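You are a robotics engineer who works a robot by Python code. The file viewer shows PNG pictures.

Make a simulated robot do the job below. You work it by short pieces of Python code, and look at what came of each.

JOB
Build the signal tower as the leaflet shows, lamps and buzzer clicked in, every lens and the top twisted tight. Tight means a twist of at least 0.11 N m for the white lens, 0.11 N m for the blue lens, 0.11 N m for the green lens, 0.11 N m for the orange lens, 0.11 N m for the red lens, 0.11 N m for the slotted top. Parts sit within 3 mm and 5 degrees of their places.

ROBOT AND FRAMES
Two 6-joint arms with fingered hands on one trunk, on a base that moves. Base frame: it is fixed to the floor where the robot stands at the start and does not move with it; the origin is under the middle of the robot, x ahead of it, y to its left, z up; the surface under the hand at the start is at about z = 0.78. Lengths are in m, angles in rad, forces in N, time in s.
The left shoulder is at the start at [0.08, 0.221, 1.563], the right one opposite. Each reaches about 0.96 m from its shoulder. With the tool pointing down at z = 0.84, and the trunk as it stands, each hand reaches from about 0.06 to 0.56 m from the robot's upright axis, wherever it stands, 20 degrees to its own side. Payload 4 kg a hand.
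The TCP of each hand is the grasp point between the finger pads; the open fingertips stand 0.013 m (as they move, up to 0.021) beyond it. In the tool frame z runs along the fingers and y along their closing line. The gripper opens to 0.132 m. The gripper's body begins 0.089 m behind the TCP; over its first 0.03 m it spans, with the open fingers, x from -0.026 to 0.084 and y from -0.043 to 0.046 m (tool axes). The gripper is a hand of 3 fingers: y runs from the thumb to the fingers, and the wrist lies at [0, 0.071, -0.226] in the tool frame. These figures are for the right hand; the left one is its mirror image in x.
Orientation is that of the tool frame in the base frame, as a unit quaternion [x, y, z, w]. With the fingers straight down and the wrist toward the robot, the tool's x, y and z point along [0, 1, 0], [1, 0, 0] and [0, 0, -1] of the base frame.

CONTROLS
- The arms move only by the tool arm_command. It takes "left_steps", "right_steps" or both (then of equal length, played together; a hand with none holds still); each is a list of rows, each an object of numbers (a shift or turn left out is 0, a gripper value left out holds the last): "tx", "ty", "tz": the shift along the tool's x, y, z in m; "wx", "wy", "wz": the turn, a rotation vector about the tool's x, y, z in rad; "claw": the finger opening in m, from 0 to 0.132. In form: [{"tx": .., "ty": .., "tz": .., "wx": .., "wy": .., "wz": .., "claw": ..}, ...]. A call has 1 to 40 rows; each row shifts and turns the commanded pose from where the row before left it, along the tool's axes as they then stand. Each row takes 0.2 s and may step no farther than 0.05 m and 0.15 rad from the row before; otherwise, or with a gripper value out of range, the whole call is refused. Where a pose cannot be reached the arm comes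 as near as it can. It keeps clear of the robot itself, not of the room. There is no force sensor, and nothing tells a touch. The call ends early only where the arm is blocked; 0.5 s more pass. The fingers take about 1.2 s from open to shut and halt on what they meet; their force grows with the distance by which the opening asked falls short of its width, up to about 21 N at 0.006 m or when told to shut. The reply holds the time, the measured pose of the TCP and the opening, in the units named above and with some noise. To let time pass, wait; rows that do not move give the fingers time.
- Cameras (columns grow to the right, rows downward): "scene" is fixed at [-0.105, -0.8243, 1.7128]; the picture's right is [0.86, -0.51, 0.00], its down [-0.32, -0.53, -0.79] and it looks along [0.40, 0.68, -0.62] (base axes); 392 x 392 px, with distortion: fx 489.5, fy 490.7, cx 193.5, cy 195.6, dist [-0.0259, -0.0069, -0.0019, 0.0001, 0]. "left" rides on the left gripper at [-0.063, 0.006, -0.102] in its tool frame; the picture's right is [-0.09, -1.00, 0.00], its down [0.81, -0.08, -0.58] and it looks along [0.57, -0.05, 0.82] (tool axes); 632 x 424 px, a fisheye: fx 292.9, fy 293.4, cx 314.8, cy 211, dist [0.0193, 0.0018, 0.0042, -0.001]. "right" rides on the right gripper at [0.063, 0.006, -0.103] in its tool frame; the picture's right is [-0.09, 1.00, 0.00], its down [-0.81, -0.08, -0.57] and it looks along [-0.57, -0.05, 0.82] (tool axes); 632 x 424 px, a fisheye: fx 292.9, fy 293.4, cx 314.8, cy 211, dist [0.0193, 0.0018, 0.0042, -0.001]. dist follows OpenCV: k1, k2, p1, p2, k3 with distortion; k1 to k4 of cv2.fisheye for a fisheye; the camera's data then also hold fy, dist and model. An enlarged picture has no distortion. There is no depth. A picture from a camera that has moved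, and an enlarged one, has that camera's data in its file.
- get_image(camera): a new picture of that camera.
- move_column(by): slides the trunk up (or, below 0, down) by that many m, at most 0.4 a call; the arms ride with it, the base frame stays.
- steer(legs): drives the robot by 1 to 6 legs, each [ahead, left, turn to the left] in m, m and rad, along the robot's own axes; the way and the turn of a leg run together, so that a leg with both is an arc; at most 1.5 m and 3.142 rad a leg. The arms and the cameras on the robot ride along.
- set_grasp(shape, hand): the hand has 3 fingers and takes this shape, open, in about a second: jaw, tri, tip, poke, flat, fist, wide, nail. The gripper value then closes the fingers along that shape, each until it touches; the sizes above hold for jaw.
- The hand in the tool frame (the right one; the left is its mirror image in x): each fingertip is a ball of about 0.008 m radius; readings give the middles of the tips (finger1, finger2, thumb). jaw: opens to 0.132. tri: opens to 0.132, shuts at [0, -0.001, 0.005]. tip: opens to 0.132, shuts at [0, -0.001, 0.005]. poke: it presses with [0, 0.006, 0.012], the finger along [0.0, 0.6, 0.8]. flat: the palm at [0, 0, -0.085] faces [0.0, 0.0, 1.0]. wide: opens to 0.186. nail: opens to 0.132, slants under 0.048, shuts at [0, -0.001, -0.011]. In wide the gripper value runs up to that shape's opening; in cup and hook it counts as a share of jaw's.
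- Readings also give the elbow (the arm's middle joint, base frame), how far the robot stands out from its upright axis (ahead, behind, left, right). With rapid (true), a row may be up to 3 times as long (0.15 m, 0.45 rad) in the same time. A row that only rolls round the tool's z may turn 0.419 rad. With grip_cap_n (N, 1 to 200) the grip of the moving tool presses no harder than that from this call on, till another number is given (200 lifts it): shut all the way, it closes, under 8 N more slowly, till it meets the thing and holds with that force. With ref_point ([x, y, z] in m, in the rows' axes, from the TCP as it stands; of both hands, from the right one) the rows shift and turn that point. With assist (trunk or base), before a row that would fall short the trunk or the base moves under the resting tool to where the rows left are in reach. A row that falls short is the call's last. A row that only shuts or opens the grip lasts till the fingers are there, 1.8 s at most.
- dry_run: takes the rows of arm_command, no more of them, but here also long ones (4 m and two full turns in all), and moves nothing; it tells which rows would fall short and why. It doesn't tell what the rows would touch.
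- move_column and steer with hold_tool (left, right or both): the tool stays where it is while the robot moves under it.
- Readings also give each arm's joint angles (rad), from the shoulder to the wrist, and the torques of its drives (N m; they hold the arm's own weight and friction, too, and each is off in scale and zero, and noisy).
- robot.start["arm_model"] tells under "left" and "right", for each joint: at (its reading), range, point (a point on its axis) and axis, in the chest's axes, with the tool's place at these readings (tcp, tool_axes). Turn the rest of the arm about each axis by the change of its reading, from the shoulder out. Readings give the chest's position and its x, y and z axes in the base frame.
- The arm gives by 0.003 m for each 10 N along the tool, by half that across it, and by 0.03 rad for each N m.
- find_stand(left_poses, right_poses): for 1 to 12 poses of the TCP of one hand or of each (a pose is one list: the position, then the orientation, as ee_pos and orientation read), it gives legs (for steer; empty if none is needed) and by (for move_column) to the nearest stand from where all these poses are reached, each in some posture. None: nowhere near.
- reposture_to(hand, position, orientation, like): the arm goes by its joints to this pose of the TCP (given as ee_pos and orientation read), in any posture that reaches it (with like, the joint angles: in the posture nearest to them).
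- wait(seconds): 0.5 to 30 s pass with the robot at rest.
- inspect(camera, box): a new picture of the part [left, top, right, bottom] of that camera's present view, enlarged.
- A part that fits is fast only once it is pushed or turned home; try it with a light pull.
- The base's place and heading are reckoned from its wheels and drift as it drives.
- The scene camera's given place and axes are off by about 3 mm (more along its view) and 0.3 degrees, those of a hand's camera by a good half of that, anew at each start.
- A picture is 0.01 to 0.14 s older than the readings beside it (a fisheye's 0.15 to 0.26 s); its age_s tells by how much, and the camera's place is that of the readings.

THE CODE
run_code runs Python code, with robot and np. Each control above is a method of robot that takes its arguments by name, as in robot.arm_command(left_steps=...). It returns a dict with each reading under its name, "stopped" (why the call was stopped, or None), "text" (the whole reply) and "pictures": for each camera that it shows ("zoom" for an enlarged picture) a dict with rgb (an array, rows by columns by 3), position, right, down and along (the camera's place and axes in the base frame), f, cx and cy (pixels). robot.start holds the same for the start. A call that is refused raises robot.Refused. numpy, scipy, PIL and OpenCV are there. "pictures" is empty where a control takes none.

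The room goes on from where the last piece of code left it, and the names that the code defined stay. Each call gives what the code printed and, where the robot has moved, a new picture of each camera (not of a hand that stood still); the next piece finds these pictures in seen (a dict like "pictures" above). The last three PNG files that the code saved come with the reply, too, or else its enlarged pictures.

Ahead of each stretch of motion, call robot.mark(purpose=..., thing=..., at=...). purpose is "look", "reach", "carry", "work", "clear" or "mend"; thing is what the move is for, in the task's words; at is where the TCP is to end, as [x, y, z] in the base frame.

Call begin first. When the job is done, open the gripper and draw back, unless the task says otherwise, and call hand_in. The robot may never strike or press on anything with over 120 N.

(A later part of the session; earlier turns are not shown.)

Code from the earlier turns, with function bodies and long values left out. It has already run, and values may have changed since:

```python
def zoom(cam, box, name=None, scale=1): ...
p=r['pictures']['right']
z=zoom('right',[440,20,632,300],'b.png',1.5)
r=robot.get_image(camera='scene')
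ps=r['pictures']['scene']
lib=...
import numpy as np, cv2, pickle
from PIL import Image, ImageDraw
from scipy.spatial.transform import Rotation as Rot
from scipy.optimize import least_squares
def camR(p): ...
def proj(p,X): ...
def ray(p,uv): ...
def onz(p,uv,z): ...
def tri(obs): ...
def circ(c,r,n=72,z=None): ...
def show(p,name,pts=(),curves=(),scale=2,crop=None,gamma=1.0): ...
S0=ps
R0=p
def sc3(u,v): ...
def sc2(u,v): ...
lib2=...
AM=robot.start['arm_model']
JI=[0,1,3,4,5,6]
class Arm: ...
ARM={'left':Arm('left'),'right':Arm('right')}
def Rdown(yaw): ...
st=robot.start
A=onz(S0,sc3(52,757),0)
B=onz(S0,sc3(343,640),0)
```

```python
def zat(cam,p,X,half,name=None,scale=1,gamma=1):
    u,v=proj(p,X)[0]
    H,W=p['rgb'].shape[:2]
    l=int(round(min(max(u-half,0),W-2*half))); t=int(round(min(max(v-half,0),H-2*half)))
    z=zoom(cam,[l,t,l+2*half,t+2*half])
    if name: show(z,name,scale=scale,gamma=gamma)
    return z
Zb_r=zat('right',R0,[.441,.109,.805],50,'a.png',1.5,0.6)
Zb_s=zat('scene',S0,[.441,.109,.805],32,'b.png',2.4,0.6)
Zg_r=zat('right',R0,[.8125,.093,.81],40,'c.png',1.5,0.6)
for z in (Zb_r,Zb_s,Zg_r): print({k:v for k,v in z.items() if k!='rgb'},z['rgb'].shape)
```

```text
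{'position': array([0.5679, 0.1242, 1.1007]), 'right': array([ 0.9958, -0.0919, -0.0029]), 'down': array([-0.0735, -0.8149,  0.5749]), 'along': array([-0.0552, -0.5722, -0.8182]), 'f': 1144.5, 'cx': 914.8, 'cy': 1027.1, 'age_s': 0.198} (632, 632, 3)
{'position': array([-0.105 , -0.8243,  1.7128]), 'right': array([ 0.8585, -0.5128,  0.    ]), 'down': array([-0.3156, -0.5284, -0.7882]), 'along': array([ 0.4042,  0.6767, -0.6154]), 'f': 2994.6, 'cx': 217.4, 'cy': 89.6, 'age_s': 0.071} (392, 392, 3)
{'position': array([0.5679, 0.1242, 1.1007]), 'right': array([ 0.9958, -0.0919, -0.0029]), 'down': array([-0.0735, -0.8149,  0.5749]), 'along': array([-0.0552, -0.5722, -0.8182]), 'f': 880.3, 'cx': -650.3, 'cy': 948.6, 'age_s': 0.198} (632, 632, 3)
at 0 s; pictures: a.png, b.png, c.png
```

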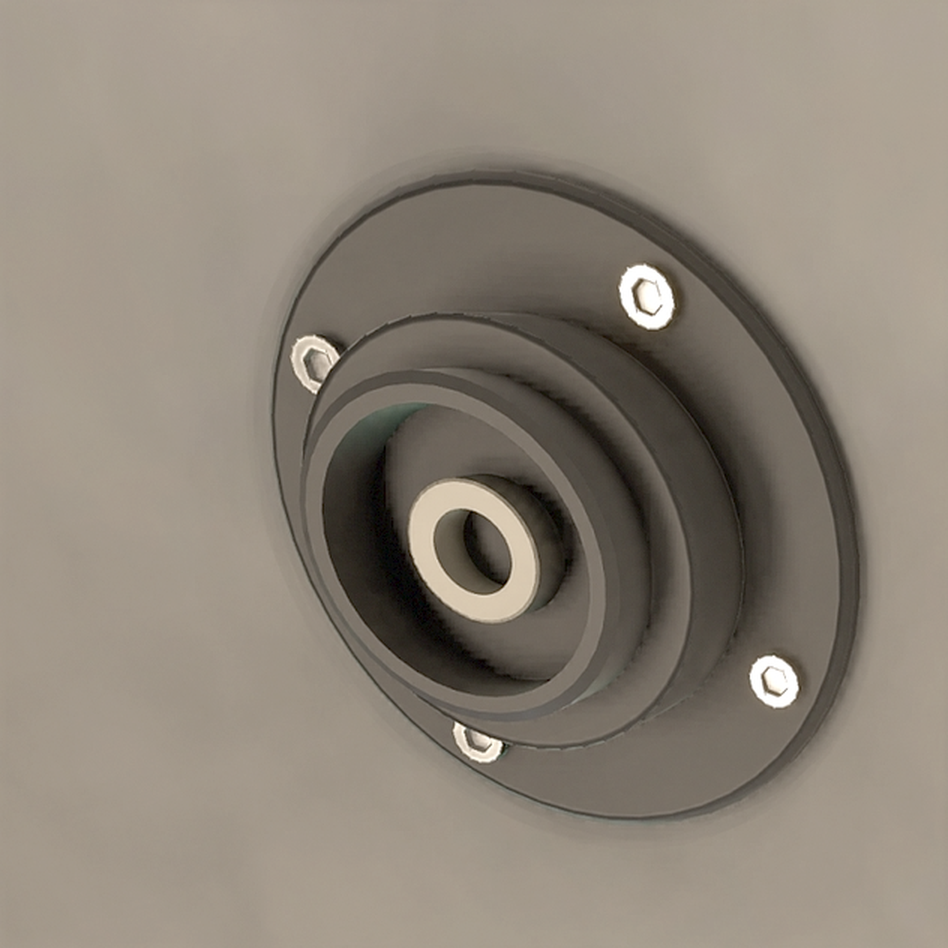

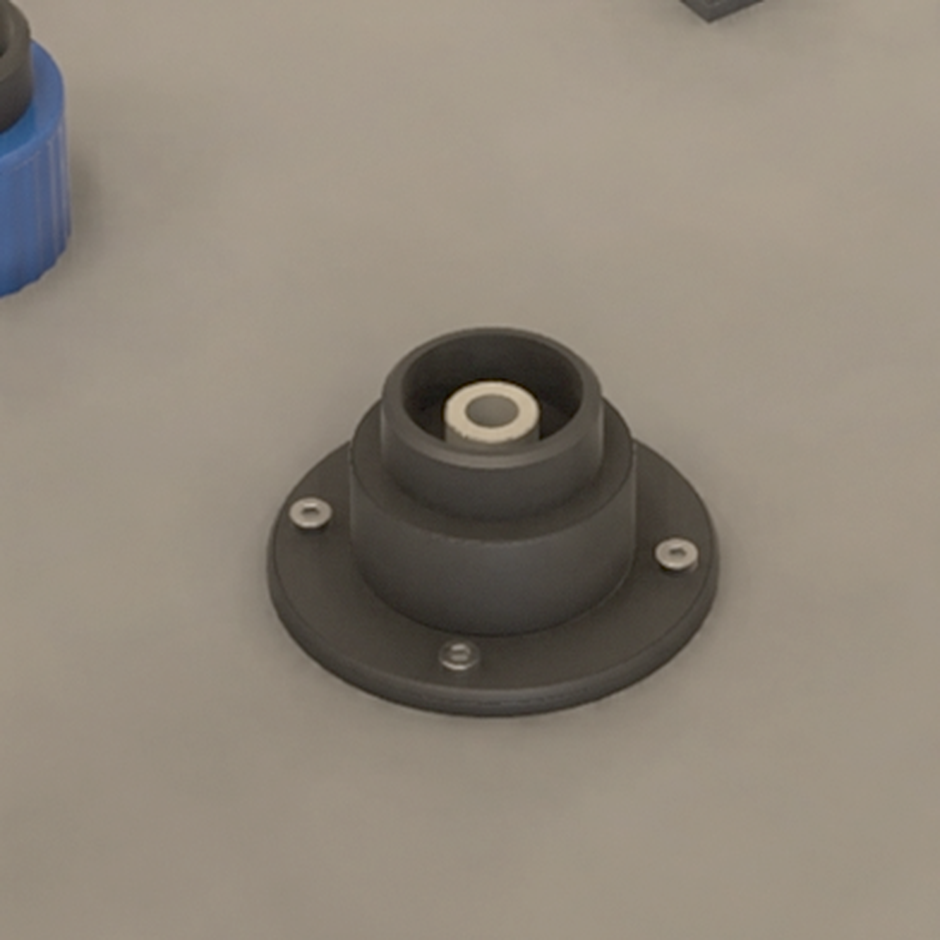

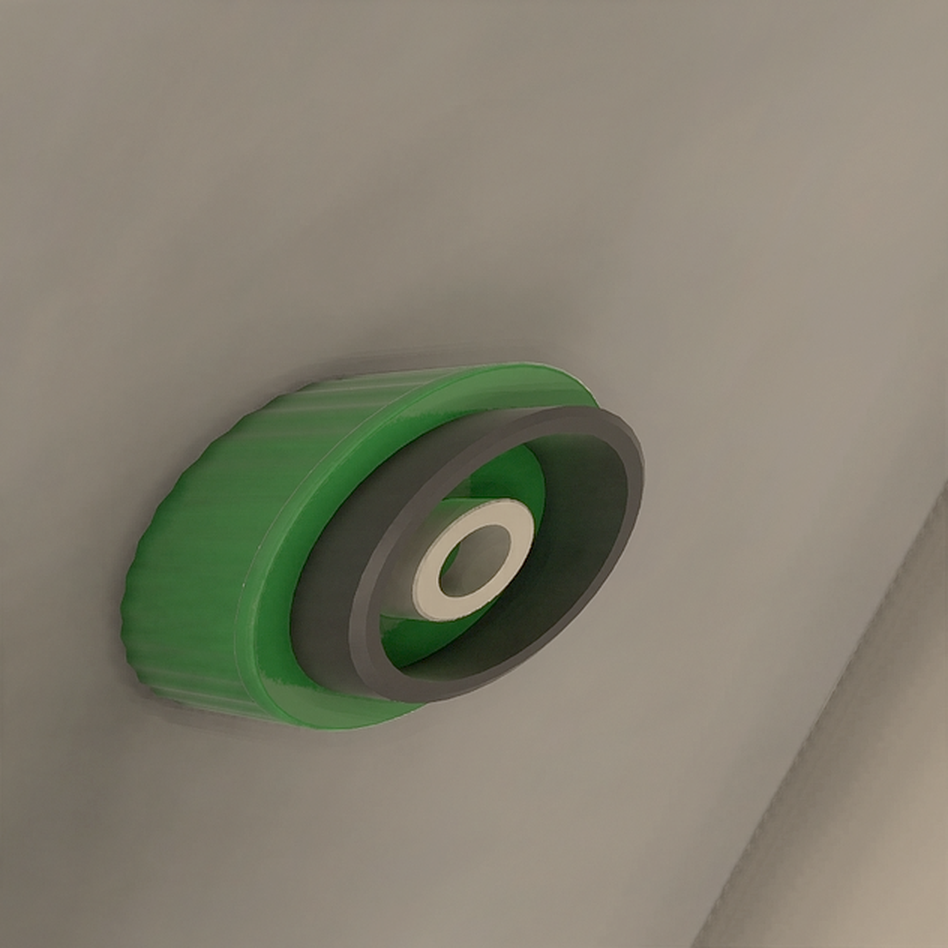

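```python
lib3 = r'''
from scipy.ndimage import map_coordinates, gaussian_filter
def chan(p,mode='gray',sig=0.8):
    a=p['rgb'].astype(float)
    if mode=='gray': g=a.mean(2)
    elif mode=='sqrt': g=16*np.sqrt(a.mean(2))
    elif callable(mode): g=mode(a)
    return gaussian_filter(g,sig)
def edge_search(g,uv,nrm,w,sign):
    # sign=+1: brighter along nrm ; -1 darker ; 0 either
    s=np.arange(-w,w+.01,0.25)
    P=uv[:,None,:]+s[None,:,None]*nrm[:,None,:]
    tang=np.stack([-nrm[:,1],nrm[:,0]],1)
    v=0
    for o in (-1,0,1):
        Q=P+o*tang[:,None,:]
        v=v+map_coordinates(g,[Q[...,1],Q[...,0]],order=1,mode='nearest')/3
    d=np.gradient(v,0.25,axis=1); d=gaussian_filter(d,(0,1.5))
    d=np.abs(d) if sign==0 else d*sign
    i=d.argmax(1); st=d.max(1)
    ok=(i>1)&(i<len(s)-2)&(uv[:,0]>w)&(uv[:,1]>w)&(uv[:,0]<g.shape[1]-w)&(uv[:,1]<g.shape[0]-w)
    return uv+s[i][:,None]*nrm, st, ok
def circ_edges(p,g,c,r,w,sign,arc=None,n=120,minst=1.0):
    t=np.linspace(0,2*np.pi,n,endpoint=False)
    if arc is not None:   # (centre angle rel. to direction toward camera, half width) deg
        d=np.array(p['position'])[:2]-np.array(c[:2]); a0=np.arctan2(d[1],d[0])+np.radians(arc[0])
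        t=a0+np.radians(np.linspace(-arc[1],arc[1],n))
    X=lambda t,rr:np.stack([c[0]+rr*np.cos(t),c[1]+rr*np.sin(t),np.full(len(t),c[2])],1)
    uv=proj(p,X(t,r)); T=proj(p,X(t+.01,r))-proj(p,X(t-.01,r)); T/=np.linalg.norm(T,axis=1)[:,None]
    N=np.stack([T[:,1],-T[:,0]],1); o=proj(p,X(t,r*1.02))-uv; N*=np.sign((N*o).sum(1))[:,None]
    e,st,ok=edge_search(g,uv,N,w,sign)
    ok&=st>minst
    return e[ok]
def fit_circ(p,c,r,sign,ws=(8,4,2),arc=None,mode='gray',fit_r=True,minst=1.0,ret=False):
    g=chan(p,mode); c=np.array(c,float)
    for w in ws:
        e=circ_edges(p,g,c,r,w,sign,arc,minst=minst)
        if len(e)<8: return None
        X=onz(p,e,c[2])
        f=lambda v:(np.hypot(X[:,0]-v[0],X[:,1]-v[1])-(v[2] if fit_r else r))*1000
        s=least_squares(f,[c[0],c[1],r],loss='cauchy',f_scale=0.15,x_scale=1e-3)
        c[:2]=s.x[:2]
        if fit_r: r=s.x[2]
    q=float(np.median(np.abs(s.fun)))
    if ret: return c,r,q,e
    return c,r,q,len(e)
def zr_from_pts(p,axis,uvs,z0=0.8):
    def f(v):
        X=np.atleast_2d(onz(p,uvs,v[0])); return (np.hypot(X[:,0]-axis[0],X[:,1]-axis[1])-v[1])*1000
    s=least_squares(f,[z0,0.02],x_scale=1e-3); return s.x,np.abs(s.fun).max()
def un(pts,scale): return (np.array(pts,float)+.5)/scale-.5
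'''
open('lib3.py','w').write(lib3); exec(lib3)
zs_=0.8237
for z,uv,s in ((Zb_r,(473,551),1.5),(Zb_s,(492,412),2.4)):
    c=onz(z,un([uv],s),zs_)
    print(fit_circ(z,c,0.009,-1,ws=(6,3,2)),fit_circ(z,c,0.0048,1,ws=(5,3,2)))
cs=fit_circ(Zb_s,onz(Zb_s,un([(492,412)],2.4),zs_),0.009,-1,ws=(6,3,2))[0]
cr=fit_circ(Zb_r,onz(Zb_r,un([(473,551)],1.5),zs_),0.009,-1,ws=(6,3,2))[0]
print('scene')
print('neck inner',zr_from_pts(Zb_s,cs,un([(401,392),(583,392),(492,334),(492,449)],2.4)))
print('neck outer (below chamfer)',zr_from_pts(Zb_s,cs,un([(381,400),(603,400),(492,469)],2.4)))
print('neck bottom',zr_from_pts(Zb_s,cs,un([(383,452),(602,452),(492,519)],2.4)))
print('shoulder',zr_from_pts(Zb_s,cs,un([(350,452),(635,452),(492,542)],2.4)))
print('body bottom',zr_from_pts(Zb_s,cs,un([(353,545),(634,545),(492,635)],2.4)))
print('flange bottom',zr_from_pts(Zb_s,cs,un([(268,575),(719,575),(492,716)],2.4)))
print('right')
print('neck inner',zr_from_pts(Zb_r,cr,un([(323,510),(420,403),(591,600),(520,697),(520,455),(370,628)],1.5)))
print('neck top outer',zr_from_pts(Zb_r,cr,un([(307,500),(410,384),(606,605),(520,713)],1.5)))
print('neck bottom',zr_from_pts(Zb_r,cr,un([(652,590),(600,460),(530,393),(620,680)],1.5)))
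print('shoulder',zr_from_pts(Zb_r,cr,un([(430,313),(692,590),(600,391),(640,720),(330,370),(550,749)],1.5)))
print('flange top',zr_from_pts(Zb_r,cr,un([(480,183),(272,400),(842,590),(650,818),(700,275)],1.5)))
print('flange bottom',zr_from_pts(Zb_r,cr,un([(520,171),(861,580),(720,257),(800,755)],1.5)))
cg=onz(Zg_r,un([(474,559)],1.5),0.83); o=fit_circ(Zg_r,cg,0.009,-1,ws=(6,3,2)); print(o)
```

```text
(array([0.4388, 0.1109, 0.8237]), np.float64(0.008563549267267892), 0.02150727091673396, 113) (array([0.4388, 0.111 , 0.8237]), np.float64(0.0052935421661888075), 0.0003556980093881966, 120)
(array([0.4421, 0.1032, 0.8237]), np.float64(0.008919589270823477), 0.004679467283955942, 120) (array([0.4422, 0.1034, 0.8237]), np.float64(0.005204267975392479), 0.0010197212132537214, 120)
scene
neck inner (array([0.8289, 0.0176]), np.float64(0.0845054846217233))
neck outer (below chamfer) (array([0.7387, 0.101 ]), np.float64(16.97585020466766))
neck bottom (array([0.8146, 0.0214]), np.float64(0.1088981404961803))
shoulder (array([0.8142, 0.0278]), np.float64(0.10687817304658523))
body bottom (array([0.7904, 0.0277]), np.float64(0.24359802007792308))
flange bottom (array([0.7845, 0.0446]), np.float64(0.23557026859371416))
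right
neck inner (array([0.8286, 0.0176]), np.float64(0.6592517708895116))
neck top outer (array([0.8281, 0.0199]), np.float64(0.19997640700167296))
neck bottom (array([0.8187, 0.0222]), np.float64(0.6949756007183714))
shoulder (array([0.8148, 0.0272]), np.float64(0.26497336896350726))
flange top (array([0.7904, 0.0428]), np.float64(0.2832333295057013))
flange bottom (array([0.7829, 0.0446]), np.float64(0.9097809442149413))
(array([0.8131, 0.0923, 0.83  ]), np.float64(0.00875181677397519), 0.003039036673752396, 119)
at 0 s; pictures: none, as the robot has not moved
```

```python
Zbl=zat('scene',S0,[.405,.31,.805],32,'a.png',2.4,0.7)
Zla=zat('scene',S0,[.59,.32,.80],32,'b.png',2.4,0.7)
Zri=zat('scene',S0,[.441,-.189,.785],32,'c.png',2.4,0.6)
```

```text
at 0 s; pictures: a.png, b.png, c.png
```

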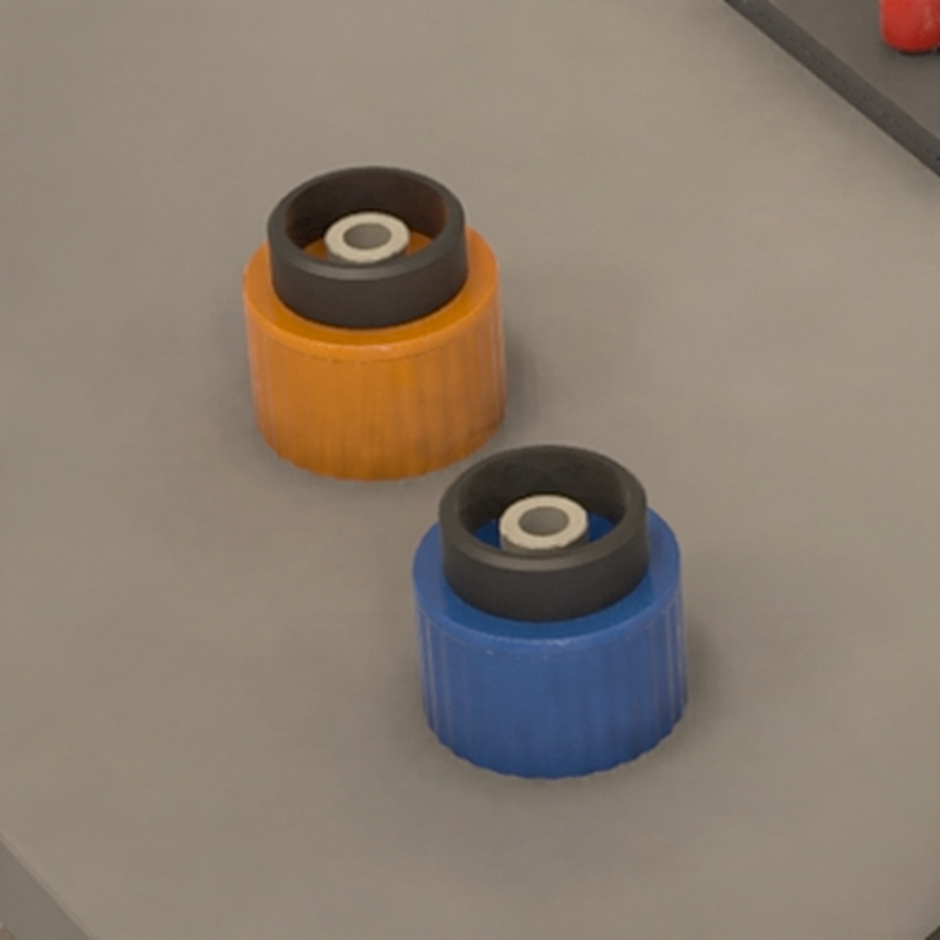

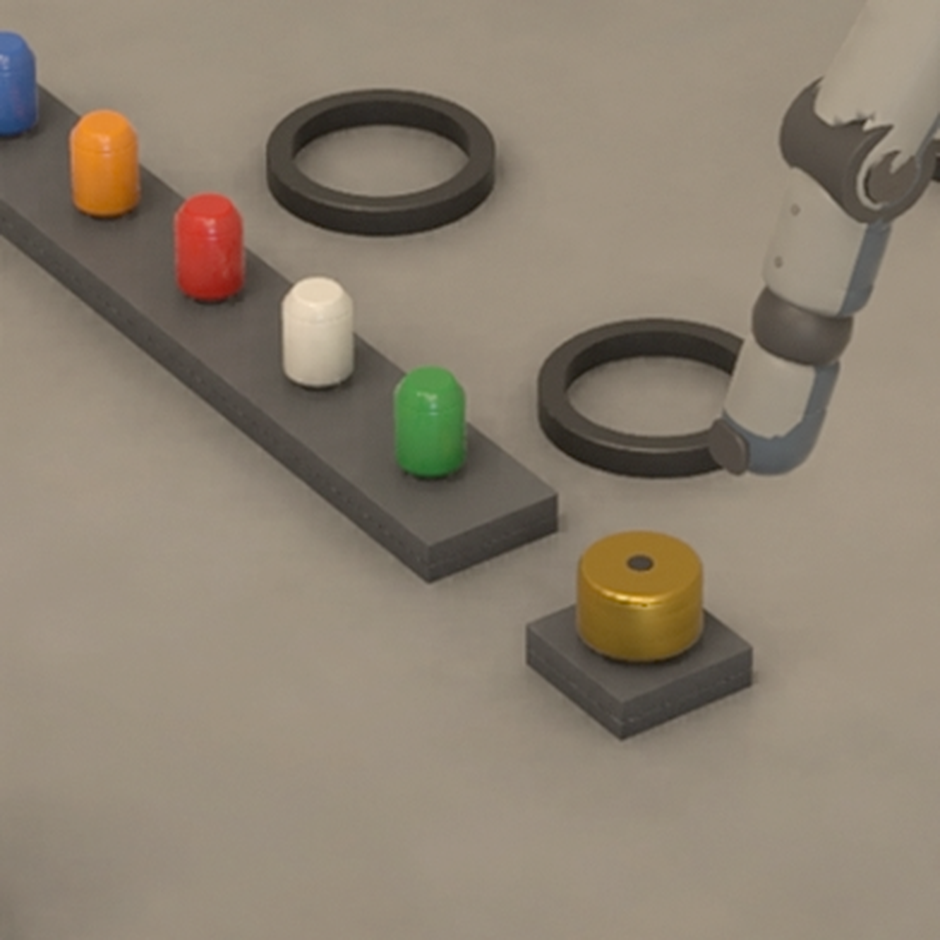

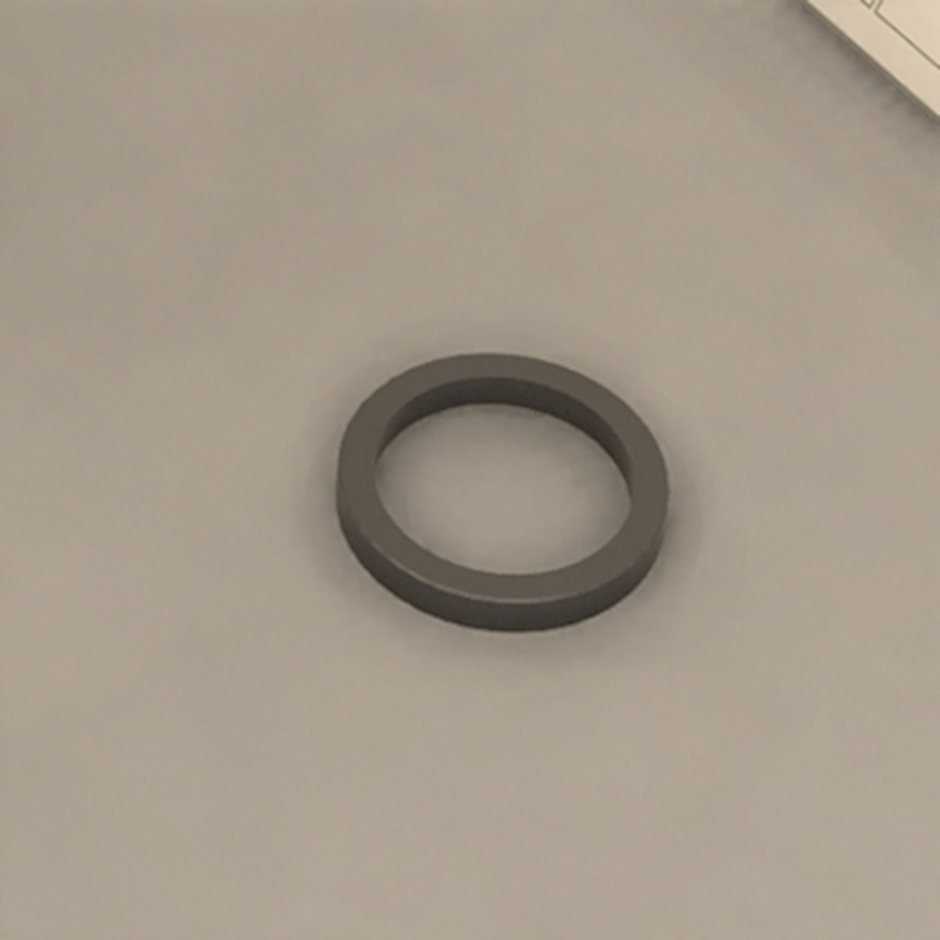

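```python
ZT=0.783  # table as the scene camera's frame has it (provisional)
# ring
c=onz(Zri,un([(503,490)],2.4),ZT+.004)
g=chan(Zri)
def ring_dims(p,c,zt):
    g=chan(p); h=.007; ro=.028; ri=.022; c=np.array(c)
    for w in (8,5,3,2):
        E=[circ_edges(p,g,[c[0],c[1],zt+h],ro,w,1,(180,80)),circ_edges(p,g,[c[0],c[1],zt],ro,w,1,(0,80)),
           circ_edges(p,g,[c[0],c[1],zt+h],ri,w,-1,(0,70)),circ_edges(p,g,[c[0],c[1],zt],ri,w,-1,(180,70))]
        def f(v):
            out=[]
            for e,z,r in zip(E,(zt+v[2],zt,zt+v[2],zt),(v[3],v[3],v[4],v[4])):
                X=onz(p,e,z); out.append(np.hypot(X[:,0]-v[0],X[:,1]-v[1])-r)
            return np.concatenate(out)*1000
        s=least_squares(f,[c[0],c[1],h,ro,ri],loss='cauchy',f_scale=.2,x_scale=1e-3); c[:2]=s.x[:2]; h,ro,ri=s.x[2:]
    return s.x,np.median(np.abs(s.fun))
print('ring',ring_dims(Zri,c,ZT))
print('ring r1',ring_dims(Zla,onz(Zla,un([(381,161)],2.4),ZT+.004),ZT))
# blue lens
for zz in (0.83,):
    cb=fit_circ(Zbl,onz(Zbl,un([(543,521)],2.4),zz),0.009,-1,ws=(6,3,2)); print(cb); cb=cb[0]
    print('neck inner',zr_from_pts(Zbl,cb,un([(458,504),(627,502),(543,452),(543,555)],2.4),.83))
    print('neck bottom',zr_from_pts(Zbl,cb,un([(443,563),(651,558),(548,620)],2.4),.82))
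    print('shoulder',zr_from_pts(Zbl,cb,un([(413,572),(682,562),(548,646)],2.4),.82))
    print('bottom',zr_from_pts(Zbl,cb,un([(422,700),(689,690),(556,779)],2.4),.78))
# lamp: holder top
print('holder corner height', onz(Zla,un([(429,582)],2.4),ZT))
A=onz(Zla,un([(429,582)],2.4),ZT)
def height_at(p,xy,uv):
    d=ray(p,uv)[0]; o=p['position']; s=np.dot(np.array(xy[:2])-o[:2],d[:2])/np.dot(d[:2],d[:2]); return (o+d*s)[2]
hh=height_at(Zla,A,un([(429,544)],2.4)); print('holder top',hh-ZT)
# white lamp
L=onz(Zla,un([(318,366)],2.4),hh+0.0005); print(L, np.linalg.norm(onz(Zla,un([(283,366)],2.4),hh)-onz(Zla,un([(354,366)],2.4),hh)))
print('lamp top',height_at(Zla,L,un([(318,292)],2.4))-hh,'cyl top',height_at(Zla,L,un([(318,306)],2.4))-hh)
B=onz(Zla,un([(640,624)],2.4),hh+0.0005); print(B,np.linalg.norm(onz(Zla,un([(577,624)],2.4),hh)-onz(Zla,un([(704,624)],2.4),hh)),height_at(Zla,B,un([(640,563)],2.4))-hh)
for nm,uv in dict(orange=(105,195),red=(211,279),green=(431,456),blue=(7,114)).items(): print(nm,onz(Zla,un([uv],2.4),hh+.0005))
```

```text
ring (array([ 0.4426, -0.1969,  0.0076,  0.0278,  0.0219]), np.float64(0.0748161172742165))
ring r1 (array([0.6481, 0.4619, 0.0078, 0.0279, 0.0223]), np.float64(0.26702674507011503))
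(array([0.3974, 0.2557, 0.83  ]), np.float64(0.00891629885716094), 0.0019184348474662535, 120)
neck inner (array([0.8349, 0.0175]), np.float64(0.26677875827130215))
neck bottom (array([0.821 , 0.0214]), np.float64(0.3073951320860524))
shoulder (array([0.8192, 0.0277]), np.float64(0.3003787846802032))
bottom (array([0.7846, 0.0279]), np.float64(0.21837854379486155))
holder corner height [0.5703 0.3085 0.783 ]
holder top 0.010359511714199354
[0.5847 0.3827 0.7939] 0.016396774422769062
lamp top 0.02075684524528776 cyl top 0.01694781512280319
[0.594  0.2578 0.7939] 0.027904191595729086 0.01683078831692031
orange [0.5781 0.4726 0.7939]
red [0.5817 0.4275 0.7939]
green [0.5882 0.3376 0.7939]
blue [0.5754 0.5171 0.7939]
at 0 s; pictures: none, as the robot has not moved
```

```python
def yaw_scan(side,p,chest,step=10):
    a=ARM[side]; pc=np.array(p)-np.array(chest)
    sh=a.P[0]; az=np.degrees(np.arctan2(pc[1]-sh[1],pc[0]-sh[0]))
    out={}
    for sgn in (1,-1):
        q=np.array([np.radians(az)*(1 if side=='left' else -1),0.6,0.9,0,-1.9,0])
        for rel in np.arange(0,181,step)*sgn:
            q2,e=a.ik(pc,Rdown(az+rel),q,clip=False)
            if e<1e-3: q=q2
            out[rel]=(e<1e-3 and a.margin(q2).min()>0.03, q2.copy(),e)
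    ks=sorted(out); 
    return az,''.join(('#' if out[k][0] else ('.' if out[k][2]<1e-3 else ' ')) for k in ks),out
print(' '*42+'-180     -90       0        90       180')
for dx,h in ((0,1.563),(0,1.45),(0.15,1.563),(0.15,1.42)):
    ch=[dx,0,h]; print('stand',ch)
    for side,nm,pp in (('left','tower1',(.44,.11,.845)),('left','tower3',(.44,.11,.94)),('left','tower6',(.44,.11,1.07)),('right','tower1',(.44,.11,.845)),('right','tower3',(.44,.11,.94)),('right','tower6',(.44,.11,1.07)),
       ('left','wlamp',(.585,.385,.82)),('left','blamp',(.575,.52,.82)),('left','wlens',(.88,.29,.82)),('left','glens',(.815,.09,.82)),('right','glens',(.815,.09,.82)),('left','blens',(.4,.26,.82)),('left','r3',(.786,.41,.80)),('right','rA',(.44,-.19,.80)),('right','r4',(.65,.155,.80)),('right','rlens',(.863,-.075,.82)),('left','rlens',(.863,-.075,.82))):
        az,s,o=yaw_scan(side,pp,ch); print(f'{side:6s}{nm:8s} az {az:6.1f}'.ljust(42)+s)
```

```text
-180     -90       0        90       180
stand [0, 0, 1.563]
left  tower1   az  -16.4                  .###################################.
left  tower3   az  -16.4                  .###########.............###########.
left  tower6   az  -16.4                  .########...................########.
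right tower1   az   42.6                  .###########             ###########.
right tower3   az   42.6                  .#############.........#############.
right tower6   az   42.6                  .#########.................#########.
left  wlamp    az   18.2                  .#####                         #####.
left  blamp    az   31.2                                                       
left  wlens    az    5.2                                                       
left  glens    az   -9.8                                                       
right glens    az   23.0                                                       
left  blens    az    7.5                  .###################################.
left  r3       az   15.2                                                       
right rA       az    5.4                  .###################################.
right r4       az   33.5                                                       
right rlens    az   10.8                                                       
left  rlens    az  -20.4                                                       
stand [0, 0, 1.45]
left  tower1   az  -16.4                  .###########.............###########.
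left  tower3   az  -16.4                  .#########.................#########.
left  tower6   az  -16.4                  ..#####.......................#####..
right tower1   az   42.6                  .############...........############.
right tower3   az   42.6                  .##########...............##########.
right tower6   az   42.6                  ..######.....................######..
left  wlamp    az   18.2                  .##############       ##############.
left  blamp    az   31.2                  .#########                 #########.
left  wlens    az    5.2                                                       
left  glens    az   -9.8                                                       
right glens    az   23.0                                                       
left  blens    az    7.5                  .###########.............###########.
left  r3       az   15.2                                                       
right rA       az    5.4                  .############...........############.
right r4       az   33.5                                                       
right rlens    az   10.8                                                       
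left  rlens    az  -20.4                                                       
stand [0.15, 0, 1.563]
left  tower1   az  -26.6                  .##############......###############.
left  tower3   az  -26.6                  .###########.............###########.
left  tower6   az  -26.6                  .########...................########.
right tower1   az   57.4                  .###################################.
right tower3   az   57.4                  .###########.............###########.
right tower6   az   57.4                  .########...................########.
left  wlamp    az   25.0                  .###################################.
left  blamp    az   40.9                  .############           ############.
left  wlens    az    6.3                                                       
left  glens    az  -12.2                                                       
right glens    az   28.1                                                       
left  blens    az   13.8                  .###################################.
left  r3       az   19.0                                                       
right rA       az    9.1                  .###################################.
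right r4       az   41.8                                                       
right rlens    az   13.2                                                       
left  rlens    az  -24.6                                                       
stand [0.15, 0, 1.42]
left  tower1   az  -26.6                  .#########................##########.
left  tower3   az  -26.6                  .#######....................########.
left  tower6   az  -26.6                  .....................................
right tower1   az   57.4                  .##########...............##########.
right tower3   az   57.4                  .########...................########.
right tower6   az   57.4                  ..####.........................####..
left  wlamp    az   25.0                  .###########.............###########.
left  blamp    az   40.9                  .###########.............###########.
left  wlens    az    6.3                  .#####                         #####.
left  glens    az  -12.2                  .#########                 #########.
right glens    az   28.1                  .####                           ####.
left  blens    az   13.8                  .##########...............##########.
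left  r3       az   19.0                  .#########                 #########.
right rA       az    9.1                  .###########.............###########.
right r4       az   41.8                  .###########             ###########.
right rlens    az   13.2                  .#####                         #####.
left  rlens    az  -24.6
at 0 s; pictures: none, as the robot has not moved
```

```python
for i in range(3):
    r=robot.get_image(camera='right'); print({k:v for k,v in r.items() if k in ('clock','right_ee_pos','right_orientation','right_joint torques')}, r['pictures']['right']['position'], r.keys())
a=ARM['right']; q=np.array(st['right_joint angles'])[JI]; t,R,Ps,As=a.fk(q,True); ch=np.array(st['chest position'])
Z=zoom('scene',[130,0,310,180])
show(Z,'a.png',pts=[P+ch for P in Ps]+[t+ch],scale=2.6)
for P in Ps: print(P+ch, 'px per cm', 0.01*Z['f']*2.6/np.dot(P+ch-Z['position'],Z['along']))
```

```text
{} [0.5679 0.1242 1.1007] dict_keys(['stopped', 'text', 'taken', 'pictures'])
{} [0.5679 0.1242 1.1007] dict_keys(['stopped', 'text', 'taken', 'pictures'])
{} [0.5679 0.1242 1.1007] dict_keys(['stopped', 'text', 'taken', 'pictures'])
[ 0.0794 -0.2215  1.6665] px per cm 54.03624276449554
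[ 0.0797 -0.2212  1.5628] px per cm 48.00937522820309
[ 0.3374 -0.0898  1.3213] px per cm 30.115444035723925
[ 0.4279 -0.0437  1.2657] px per cm 27.1002135077335
[0.6323 0.0605 1.2271] px per cm 23.091907134345266
[0.5875 0.0607 1.1734] px per cm 22.803848175401946
at 0 s; pictures: a.png
```

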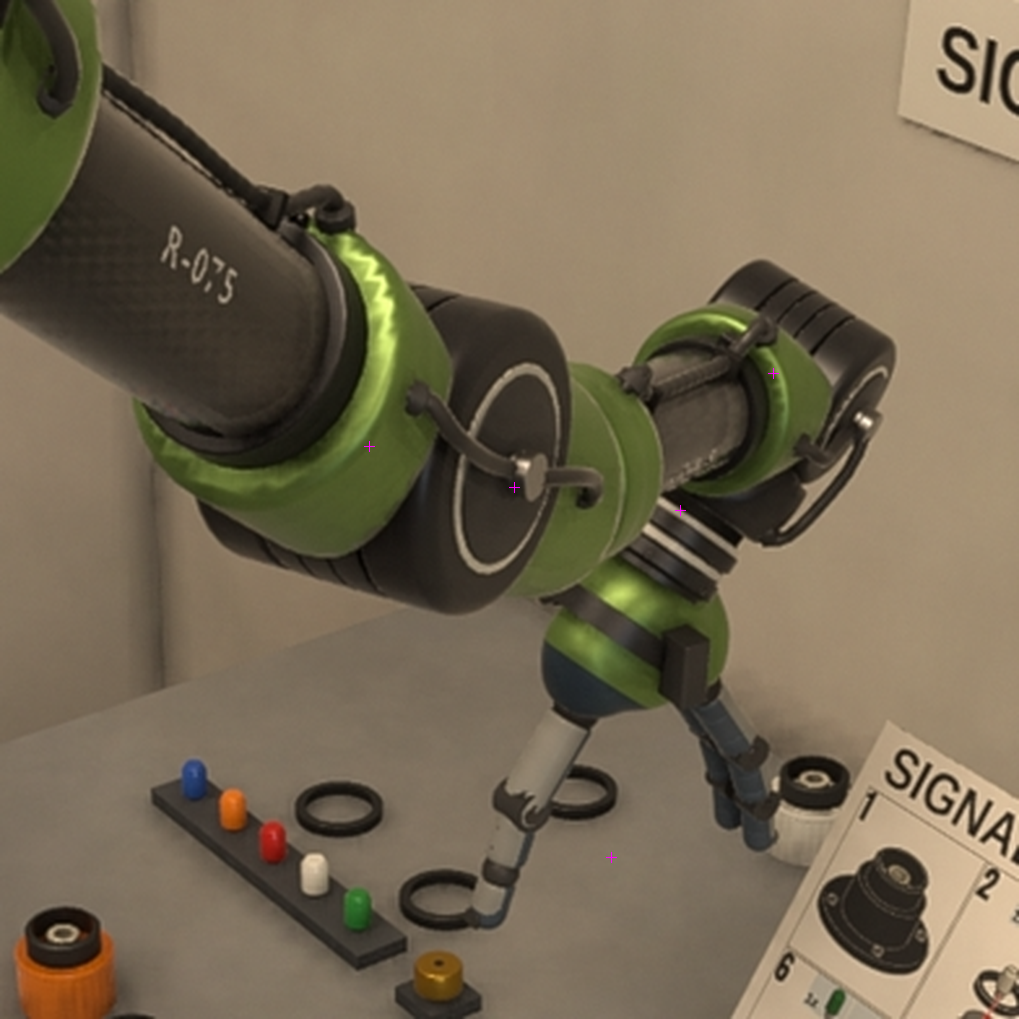

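```python
lib4 = r'''
ST={'r':robot.start}; LOG=[]
def rd(): return ST['r']
def pose(side,r=None):
    r=r or rd(); return np.array(r[side+'_ee_pos'],float),Rot.from_quat(r[side+'_orientation']).as_matrix()
def yaw_of(R): return float(np.degrees(np.arctan2(R[1,1],R[0,1])))
def tilt_of(R): return np.degrees(R[:2,2])
def qof(side,r=None): return np.array((r or rd())[side+'_joint angles'])[JI]
def chest(r=None):
    r=r or rd(); C=np.array(r['chest axes'],float).T; u,_,vt=np.linalg.svd(C); return np.array(r['chest position'],float),u@vt
CMD={s:list(pose(s)) for s in ('left','right')}
CLAW={'left':0.132,'right':0.132}
def report(r=None,sides=('left','right')):
    r=r or rd()
    print('t',r['clock'],'stopped',r['stopped'],'chest',r['chest position'],'base',r['robot x, y, heading'])
    for s in sides:
        p,R=pose(s,r)
        print(f" {s}: p {p} yaw {yaw_of(R):.1f} tilt {tilt_of(R).round(2)} w {r[s+'_width']} | meas-cmd mm {((p-CMD[s][0])*1000).round(1)} rot deg {np.degrees(Rot.from_matrix(R@CMD[s][1].T).as_rotvec()).round(2)}")
        print('    tips',r[s+'_fingertips'],'q',qof(s,r),'tq',np.array(r[s+'_joint torques'])[JI])
def dense(way,blend):
    # way: array (n,4): x,y,z,yaw(deg); corners rounded by quadratic Beziers
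    W=np.array(way,float); sc=np.array([1,1,1,0.04/8.0]); pts=[W[0]]
    for i in range(1,len(W)-1):
        a,b=W[i-1]-W[i],W[i+1]-W[i]; la,lb=np.linalg.norm(a*sc),np.linalg.norm(b*sc)
        bl=blend[i-1] if np.ndim(blend) else blend
        A=W[i]+a*min(bl/la,0.5 if i>1 else 0.8); B=W[i]+b*min(bl/lb,0.5 if i<len(W)-2 else 0.8)
        for t in np.linspace(0,1,25): pts.append((1-t)**2*A+2*t*(1-t)*W[i]+t*t*B)
    pts.append(W[-1]); return np.array(pts)
def path(side,way,blend=0.06,v=0.042,w=7.8,n=None,ease=(2,3),yaw0=None,start=None):
    # way: list of (x,y,z,yaw); yaw is continuous from the present yaw (or yaw0)
    p,R=start if start is not None else CMD[side]
    y0=yaw_of(R)
    ref=way[0][3] if yaw0 is None else yaw0
    y0+=360*np.round((ref-y0)/360)
    P=dense([list(p)+[y0]]+[list(x) for x in way],blend); d=np.diff(P,axis=0)
    s=np.r_[0,np.cumsum(np.maximum(np.linalg.norm(d[:,:3],axis=1)/v,np.abs(d[:,3])/w))+1e-9*np.arange(1,len(d)+1)]
    def prof(N):
        k=np.arange(N)+.5; g=np.minimum(1,np.minimum(k/max(ease[0],.5),(N-k)/max(ease[1],.5))); return g
    N=1
    while prof(N).sum()<s[-1]: N+=1
    if n is not None: N=max(N,n)
    u=np.cumsum(prof(N)); u=u/u[-1]
    Q=np.stack([np.interp(u*s[-1],s,P[:,k]) for k in range(4)],1)
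    E=Rot.from_matrix(R@Rdown(y0).T).as_rotvec()   # present tilt fades out
    T=TILT[side]
    return [(Q[i,:3],Rot.from_rotvec(E*(1-u[i])+T*u[i]).as_matrix()@Rdown(Q[i,3])) for i in range(N)]
TILT={'left':np.zeros(3),'right':np.zeros(3)}
def rows_of(side,poses,claw=None,start=None):
    p,R=start if start is not None else CMD[side]; rows=[]
    for i,(p2,R2) in enumerate(poses):
        t=R.T@(p2-p); w=Rot.from_matrix(R.T@R2).as_rotvec()
        row=dict(tx=float(t[0]),ty=float(t[1]),tz=float(t[2]),wx=float(w[0]),wy=float(w[1]),wz=float(w[2]))
        if claw is not None:
            c=claw[i] if np.ndim(claw) else claw
            if c is not None: row['claw']=float(c)
        rows.append(row); p,R=p2,R2
    return rows
def ramp(a,b,n,i0=0,i1=None):
    i1=n if i1 is None else min(i1,n); out=[]
    for i in range(n):
        if i<i0: out.append(None)
        elif i<i1: out.append(a+(b-a)*(i+1-i0)/(i1-i0))
        else: out.append(b)
    return out
def go(left=None,right=None,lclaw=None,rclaw=None,quiet=False,**kw):
    n=max(len(left or []),len(right or [])); A={}; PP={}
    for s,ps,cl in (('left',left,lclaw),('right',right,rclaw)):
        if ps:
            ps=list(ps)+[ps[-1]]*(n-len(ps))
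            if cl is not None and np.ndim(cl): cl=list(cl)+[cl[-1]]*(n-len(cl))
            A[s+'_steps']=rows_of(s,ps,cl); PP[s]=(ps,cl)
    r=robot.arm_command(**A,**kw); ST['r']=r; LOG.append(r)
    for s,(ps,cl) in PP.items():
        CMD[s]=[ps[-1][0].copy(),ps[-1][1].copy()]
        if cl is not None:
            c=[x for x in (cl if np.ndim(cl) else [cl]) if x is not None]
            if c: CLAW[s]=c[-1]
    if r['stopped'] or not quiet: report(r,list(PP))
    if r['stopped']: print(r['text'])
    return r
def dry(left=None,right=None):
    n=max(len(left or []),len(right or [])); A={}
    for s,ps in (('left',left),('right',right)):
        if ps: A[s+'_steps']=rows_of(s,list(ps)+[ps[-1]]*(n-len(ps)))
    r=robot.dry_run(**A); print('dry:',r['text']); return r
# ---------- clearance model
def spheres(side,q,ch,wd=0.06):
    a=ARM[side]; t,R,Ps,As=a.fk(q,True); cp,C=ch
    t=C@t+cp; R=C@R; Ps=Ps@C.T+cp; S=[]
    for u in np.linspace(.3,1,5): S.append(('upper',Ps[1]+(Ps[2]-Ps[1])*u,0.075))
    for u in np.linspace(0,1,7): S.append(('fore',Ps[3]+(Ps[4]-Ps[3])*u,0.045))
    S.append(('wrist',Ps[4],0.06)); S.append(('wrist2',Ps[5],0.04))
    m=1 if side=='right' else -1
    S.append(('palm',t+R@[0,0,-0.125],0.046)); S.append(('cam',t+R@[m*0.063,0.006,-0.108],0.024))
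    for u in np.linspace(0,1,6):
        y=(0.03*(1-u)+(wd/2+0.008)*u)+0.012*np.sin(np.pi*u); z=-0.085*(1-u)+0.012*u; rr=0.012-0.004*u
        for x,sg in ((0.012,1),(-0.012,1),(0,-1)): S.append(('finger',t+R@[x,sg*y,z],rr))
    return S
def _grid(a,b,c,n1,n2):
    a,b,c=map(np.array,(a,b,c)); u,v=np.meshgrid(np.linspace(0,1,n1),np.linspace(0,1,n2)); return a+u.reshape(-1,1)*(b-a)+v.reshape(-1,1)*(c-a)
WORLD=dict(leaf=np.vstack([_grid((.549,.031,.78),(.579,-.385,.78),(.701,.040,1.043),44,32),_grid((.737,.042,.78),(.767,-.374,.78),(.701,.040,1.043),44,28)]),
           tower=[.440,.110,.826],cyl={},wall=lambda P:(0.945-0.065*(P[1]-0.1)-P[0]))
def check(side,poses,wd=0.06,ch=None,q=None,other=None,verbose=True,skip=()):
    ch=ch or chest(); q=qof(side) if q is None else q; a=ARM[side]; best={}; mm=9; worst=0; qs=[]; mj=None; dq=0
    def upd(k,d,nm,i):
        if k not in best or d<best[k][0]: best[k]=(round(float(d),3),nm,i)
    o='right' if side=='left' else 'left'
    for i,(p,R) in enumerate(poses):
        q2,e=a.ik(ch[1].T@(p-ch[0]),ch[1].T@R,q,clip=False); dq=max(dq,np.abs(q2-q).max()); q=q2; qs.append(q); worst=max(worst,e)
        m=a.margin(q)
        if m.min()<mm: mm=m.min(); mj=(int(m.argmin())+1,i)
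        S=spheres(side,q,ch,wd)
        So=spheres(o,other[min(i,len(other)-1)] if other is not None else qof(o),ch,0.1)
        Po=np.array([x[1] for x in So]); ro=np.array([x[2] for x in So])
        for nm,P,rr in S:
            upd('leaf',np.linalg.norm(WORLD['leaf']-P,axis=1).min()-rr,nm,i); upd('wall',WORLD['wall'](P)-rr,nm,i)
            upd('arm',(np.linalg.norm(Po-P,axis=1)-ro).min()-rr,nm,i)
            for k,(x,y,zt,rc) in list(WORLD['cyl'].items())+[('tower',tuple(WORLD['tower'])+(0.028,))]:
                if k in skip: continue
                upd(k,np.hypot(max(np.hypot(P[0]-x,P[1]-y)-rc,0),max(P[2]-zt,0))-rr,nm,i)
    if verbose: print(f'{side}: n={len(poses)} ikerr {worst:.4f} margin {mm:.3f} {mj} maxdq {dq:.2f} qend {q.round(2)}',{k:v for k,v in best.items() if v[0]<0.06})
    return qs
'''
open('lib4.py','w').write(lib4); exec(lib4)
WORLD['cyl']=dict(orange=(.411,.373,.831,.028),blue=(.396,.262,.831,.028),white=(.88,.29,.831,.028),green=(.813,.092,.831,.028),red=(.863,-.075,.831,.028),
  lw=(.583,.389,.81,.008),lg=(.586,.344,.81,.008),lr=(.580,.434,.81,.008),lo=(.576,.479,.81,.008),lb=(.573,.524,.81,.008),buz=(.592,.264,.806,.014))
PL=path('left',[(.42,.56,.97,-75),(.583,.389,.875,-140)],blend=.15,yaw0=0)
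PR=path('right',[(.50,.02,.96,-40),(.440,-.191,.86,-115)],blend=.1,yaw0=0,n=len(PL))
qr=check('right',PR,.1); ql=check('left',PL,.08,other=qr)
dry(PL,PR)
```

```text
right: n=21 ikerr 0.0000 margin -0.006 (5, 1) maxdq 0.11 qend [ 0.1  -0.09  1.48  0.71 -1.21  1.71] {'leaf': (0.036, 'finger', 0)}
left: n=21 ikerr 0.0000 margin 0.103 (5, 0) maxdq 0.08 qend [ 0.27  0.28  1.07 -0.41 -0.74 -2.49] {'lw': (0.058, 'finger', 20), 'lg': (0.05, 'finger', 20), 'lr': (0.054, 'finger', 19)}
dry: every row is in reach
left fingertips at the last pose, as now bent (base frame): [[0.518, 0.351, 0.87], [0.534, 0.332, 0.87], [0.64, 0.437, 0.871]]
right fingertips at the last pose, as now bent (base frame): [[0.418, -0.264, 0.855], [0.396, -0.254, 0.855], [0.47, -0.124, 0.856]]
at 0 s; pictures: scene
```

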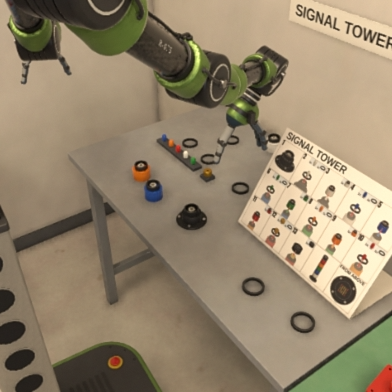

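```python
PICS={}
PICS['r0_base']=Zb_r; PICS['r0_green']=Zg_r; PICS['s_base']=Zb_s; PICS['s_bl']=Zbl; PICS['s_la']=Zla; PICS['s_rA']=Zri
PICS['r0_rA']=zat('right',R0,[.441,-.191,.785],35); PICS['r0_rB']=zat('right',R0,[.474,-.338,.785],35)
PICS['r0_r4']=zoom('right',[335,0,445,60])
PICS['s_rB']=zat('scene',S0,[.474,-.345,.785],32); PICS['s_r4']=zat('scene',S0,[.65,.15,.785],32); PICS['s_lb']=zat('scene',S0,[.58,.45,.8],32)
robot.mark(purpose='reach',thing='white lamp (left hand) and first ring (right hand)',at=[.583,.389,.81])
n=len(PL)
r=go(PL,PR,lclaw=ramp(.132,.04,n,2,16),rclaw=ramp(.132,.076,n,0,10))
print(r['text'])
```

```text
t 1.8 stopped None chest [0.0036, 0.0027, 1.563] base [-0.0035, -0.0006, 0.004]
 left: p [0.2698 0.721  1.0261] yaw -7.5 tilt [-0.17 -0.15] w 0.1316 | meas-cmd mm [-313.2  332.   151.1] rot deg [  0.12   0.26 132.46]
    tips [[-0.0113, 0.075, 0.0046], [0.0125, 0.0749, 0.0046], [0.0003, -0.0745, 0.0042]] q [ 1.086  0.483  1.211 -0.689 -1.892 -1.377] tq [ 0.16 21.75  9.69 -0.59 -0.19  0.14]
 right: p [0.5584 0.058  0.9926] yaw -4.0 tilt [-0.17 -0.16] w 0.1212 | meas-cmd mm [118.4 249.  132.6] rot deg [  0.06   0.26 111.03]
    tips [[0.0121, 0.0687, 0.0057], [-0.0114, 0.0678, 0.0054], [0.0001, -0.0686, 0.0039]] q [-0.463  0.733  0.684  0.37  -2.018  0.588] tq [ 0.34 19.63  7.41  0.5  -0.43 -0.12]
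clock: 1.8
left_ee_pos: [0.2698, 0.721, 1.0261]
left_orientation: [0.752, 0.659, -0.002, 0.0]
left_width: 0.1316
left_shape: jaw
left_fingertips: [[-0.0113, 0.075, 0.0046], [0.0125, 0.0749, 0.0046], [0.0003, -0.0745, 0.0042]]
left_joint angles: [1.086, 0.483, 0.0, 1.211, -0.689, -1.892, -1.377]
left_joint torques: [0.16, 21.75, -1.32, 9.69, -0.59, -0.19, 0.14]
left_elbow: [0.1772, 0.4044, 1.251]
right_ee_pos: [0.5584, 0.058, 0.9926]
right_orientation: [0.731, 0.682, -0.002, 0.0]
right_width: 0.1212
right_shape: jaw
right_fingertips: [[0.0121, 0.0687, 0.0057], [-0.0114, 0.0678, 0.0054], [0.0001, -0.0686, 0.0039]]
right_joint angles: [-0.463, 0.733, 0.0, 0.684, 0.37, -2.018, 0.588]
right_joint torques: [0.34, 19.63, -0.24, 7.41, 0.5, -0.43, -0.12]
right_elbow: [0.3296, -0.0975, 1.3081]
right hand out of reach, approached as far as the arm can: row 2 (row 2: joint 5 at its end (1 is at the shoulder); short by 0.006 m and 0.035 rad)
left joints allow a turn about the tool's z of: [1.571, -0.175]
right joints allow a turn about the tool's z of: [2.443, 0.0]
trunk travel left (down, up): [-0.816, 0.024]
robot x, y, heading: [-0.0035, -0.0006, 0.004]
stands out: [0.695, 0.29, 0.767, 0.314]
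chest position: [0.0036, 0.0027, 1.563]
chest axes: [[1.0, 0.0, -0.0025], [0.0, 1.0, -0.002], [0.0025, 0.002, 1.0]]
at 2 s; pictures: scene, right, left, 030_zoom.png, 031_zoom.png, 032_zoom.png
```

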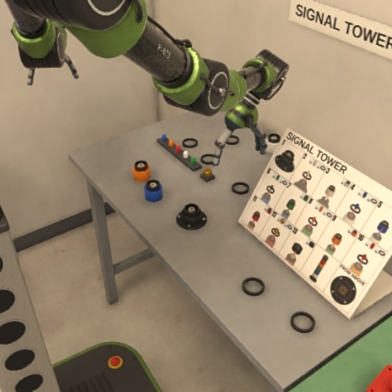

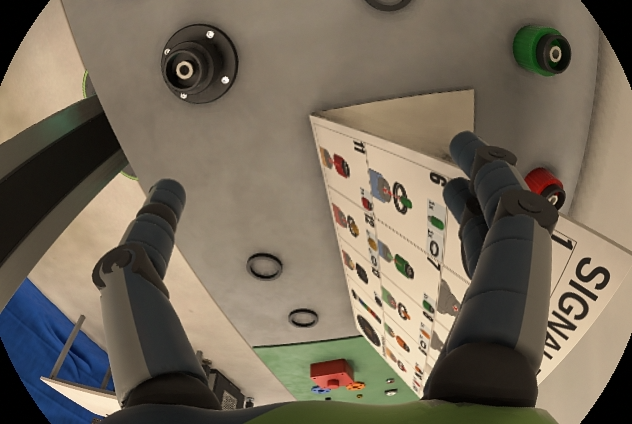

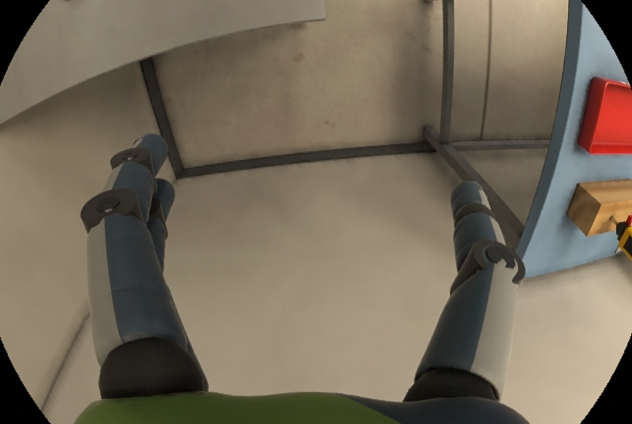

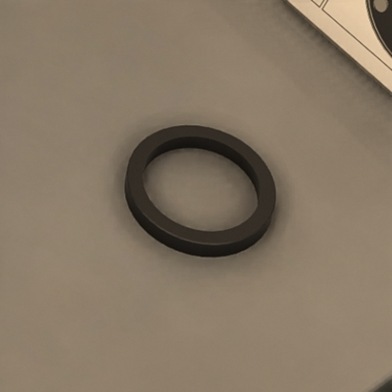

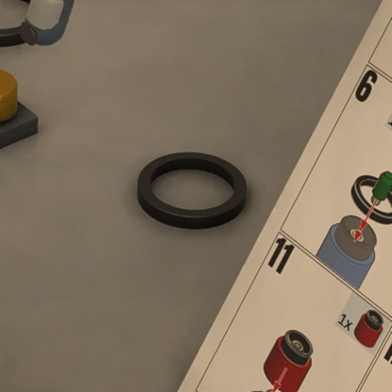

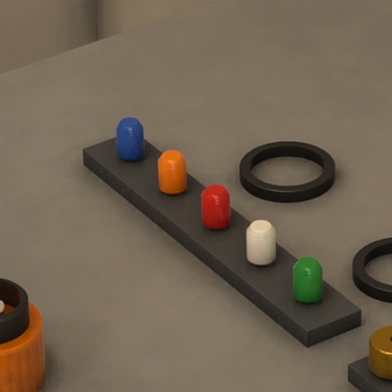

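```python
lib5 = r'''
_go=go
def go(left=None,right=None,lclaw=None,rclaw=None,quiet=False,**kw):
    r=_go(left,right,lclaw,rclaw,quiet,**kw)
    extra=[l for l in r['text'].split('\n') if not l.startswith(('clock','left_','right_','trunk','robot x','stands','chest')) ]
    if 'out of reach' in r['text'] or r['stopped']:
        print('!!! SHORT:',extra)
        for s in ('left','right'): CMD[s]=list(pose(s)); CLAW[s]=r[s+'_width']
        r['short']=True
    else:
        r['short']=False
        ex=[l for l in extra if 'joints allow' not in l]
        if ex: print(ex)
    return r
'''
open('lib5.py','w').write(lib5); exec(lib5)
for s in ('left','right'): CMD[s]=list(pose(s)); CLAW[s]=rd()[s+'_width']
R1=seen['right']
PICS['r1_red']=zoom('right',[505,150,585,230]); show(PICS['r1_red'],'a.png',gamma=.7)
PICS['r1_green']=zat('right',R1,[.813,.092,.81],40); PICS['r1_base']=zat('right',R1,[.44,.11,.805],45)
print(onz(R1,(555,199),.826), onz(R1,(554,54),.826))
PL=path('left',[(.42,.56,.97,-80),(.583,.389,.875,-140)],blend=.15,yaw0=0)
PR=path('right',[(.545,.05,.965,-40),(.48,-.06,.91,-85),(.440,-.191,.86,-115)],blend=.1,yaw0=0,n=len(PL))
qr=check('right',PR,.1); ql=check('left',PL,.08,other=qr)
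print(np.array(qr)[:,4].round(3))
dry(PL,PR)
```

```text
[ 0.8667 -0.0996  0.826 ] [0.8165 0.0922 0.826 ]
right: n=20 ikerr 0.0000 margin 0.020 (5, 0) maxdq 0.10 qend [ 0.1  -0.09  1.48  0.7  -1.21  1.71] {'leaf': (0.033, 'finger', 3)}
left: n=20 ikerr 0.0000 margin 0.134 (5, 0) maxdq 0.08 qend [ 0.27  0.28  1.06 -0.41 -0.74 -2.49] {'lw': (0.058, 'finger', 19), 'lg': (0.05, 'finger', 19), 'lr': (0.054, 'finger', 18)}
[-1.987 -1.968 -1.937 -1.9   -1.862 -1.823 -1.782 -1.739 -1.695 -1.648
 -1.597 -1.544 -1.489 -1.435 -1.382 -1.331 -1.283 -1.244 -1.221 -1.214]
dry: every row is in reach
left fingertips at the last pose, as now bent (base frame): [[0.518, 0.351, 0.868], [0.534, 0.333, 0.868], [0.64, 0.438, 0.87]]
right fingertips at the last pose, as now bent (base frame): [[0.422, -0.257, 0.855], [0.4, -0.247, 0.855], [0.469, -0.128, 0.857]]
at 2 s; pictures: scene, a.png
```

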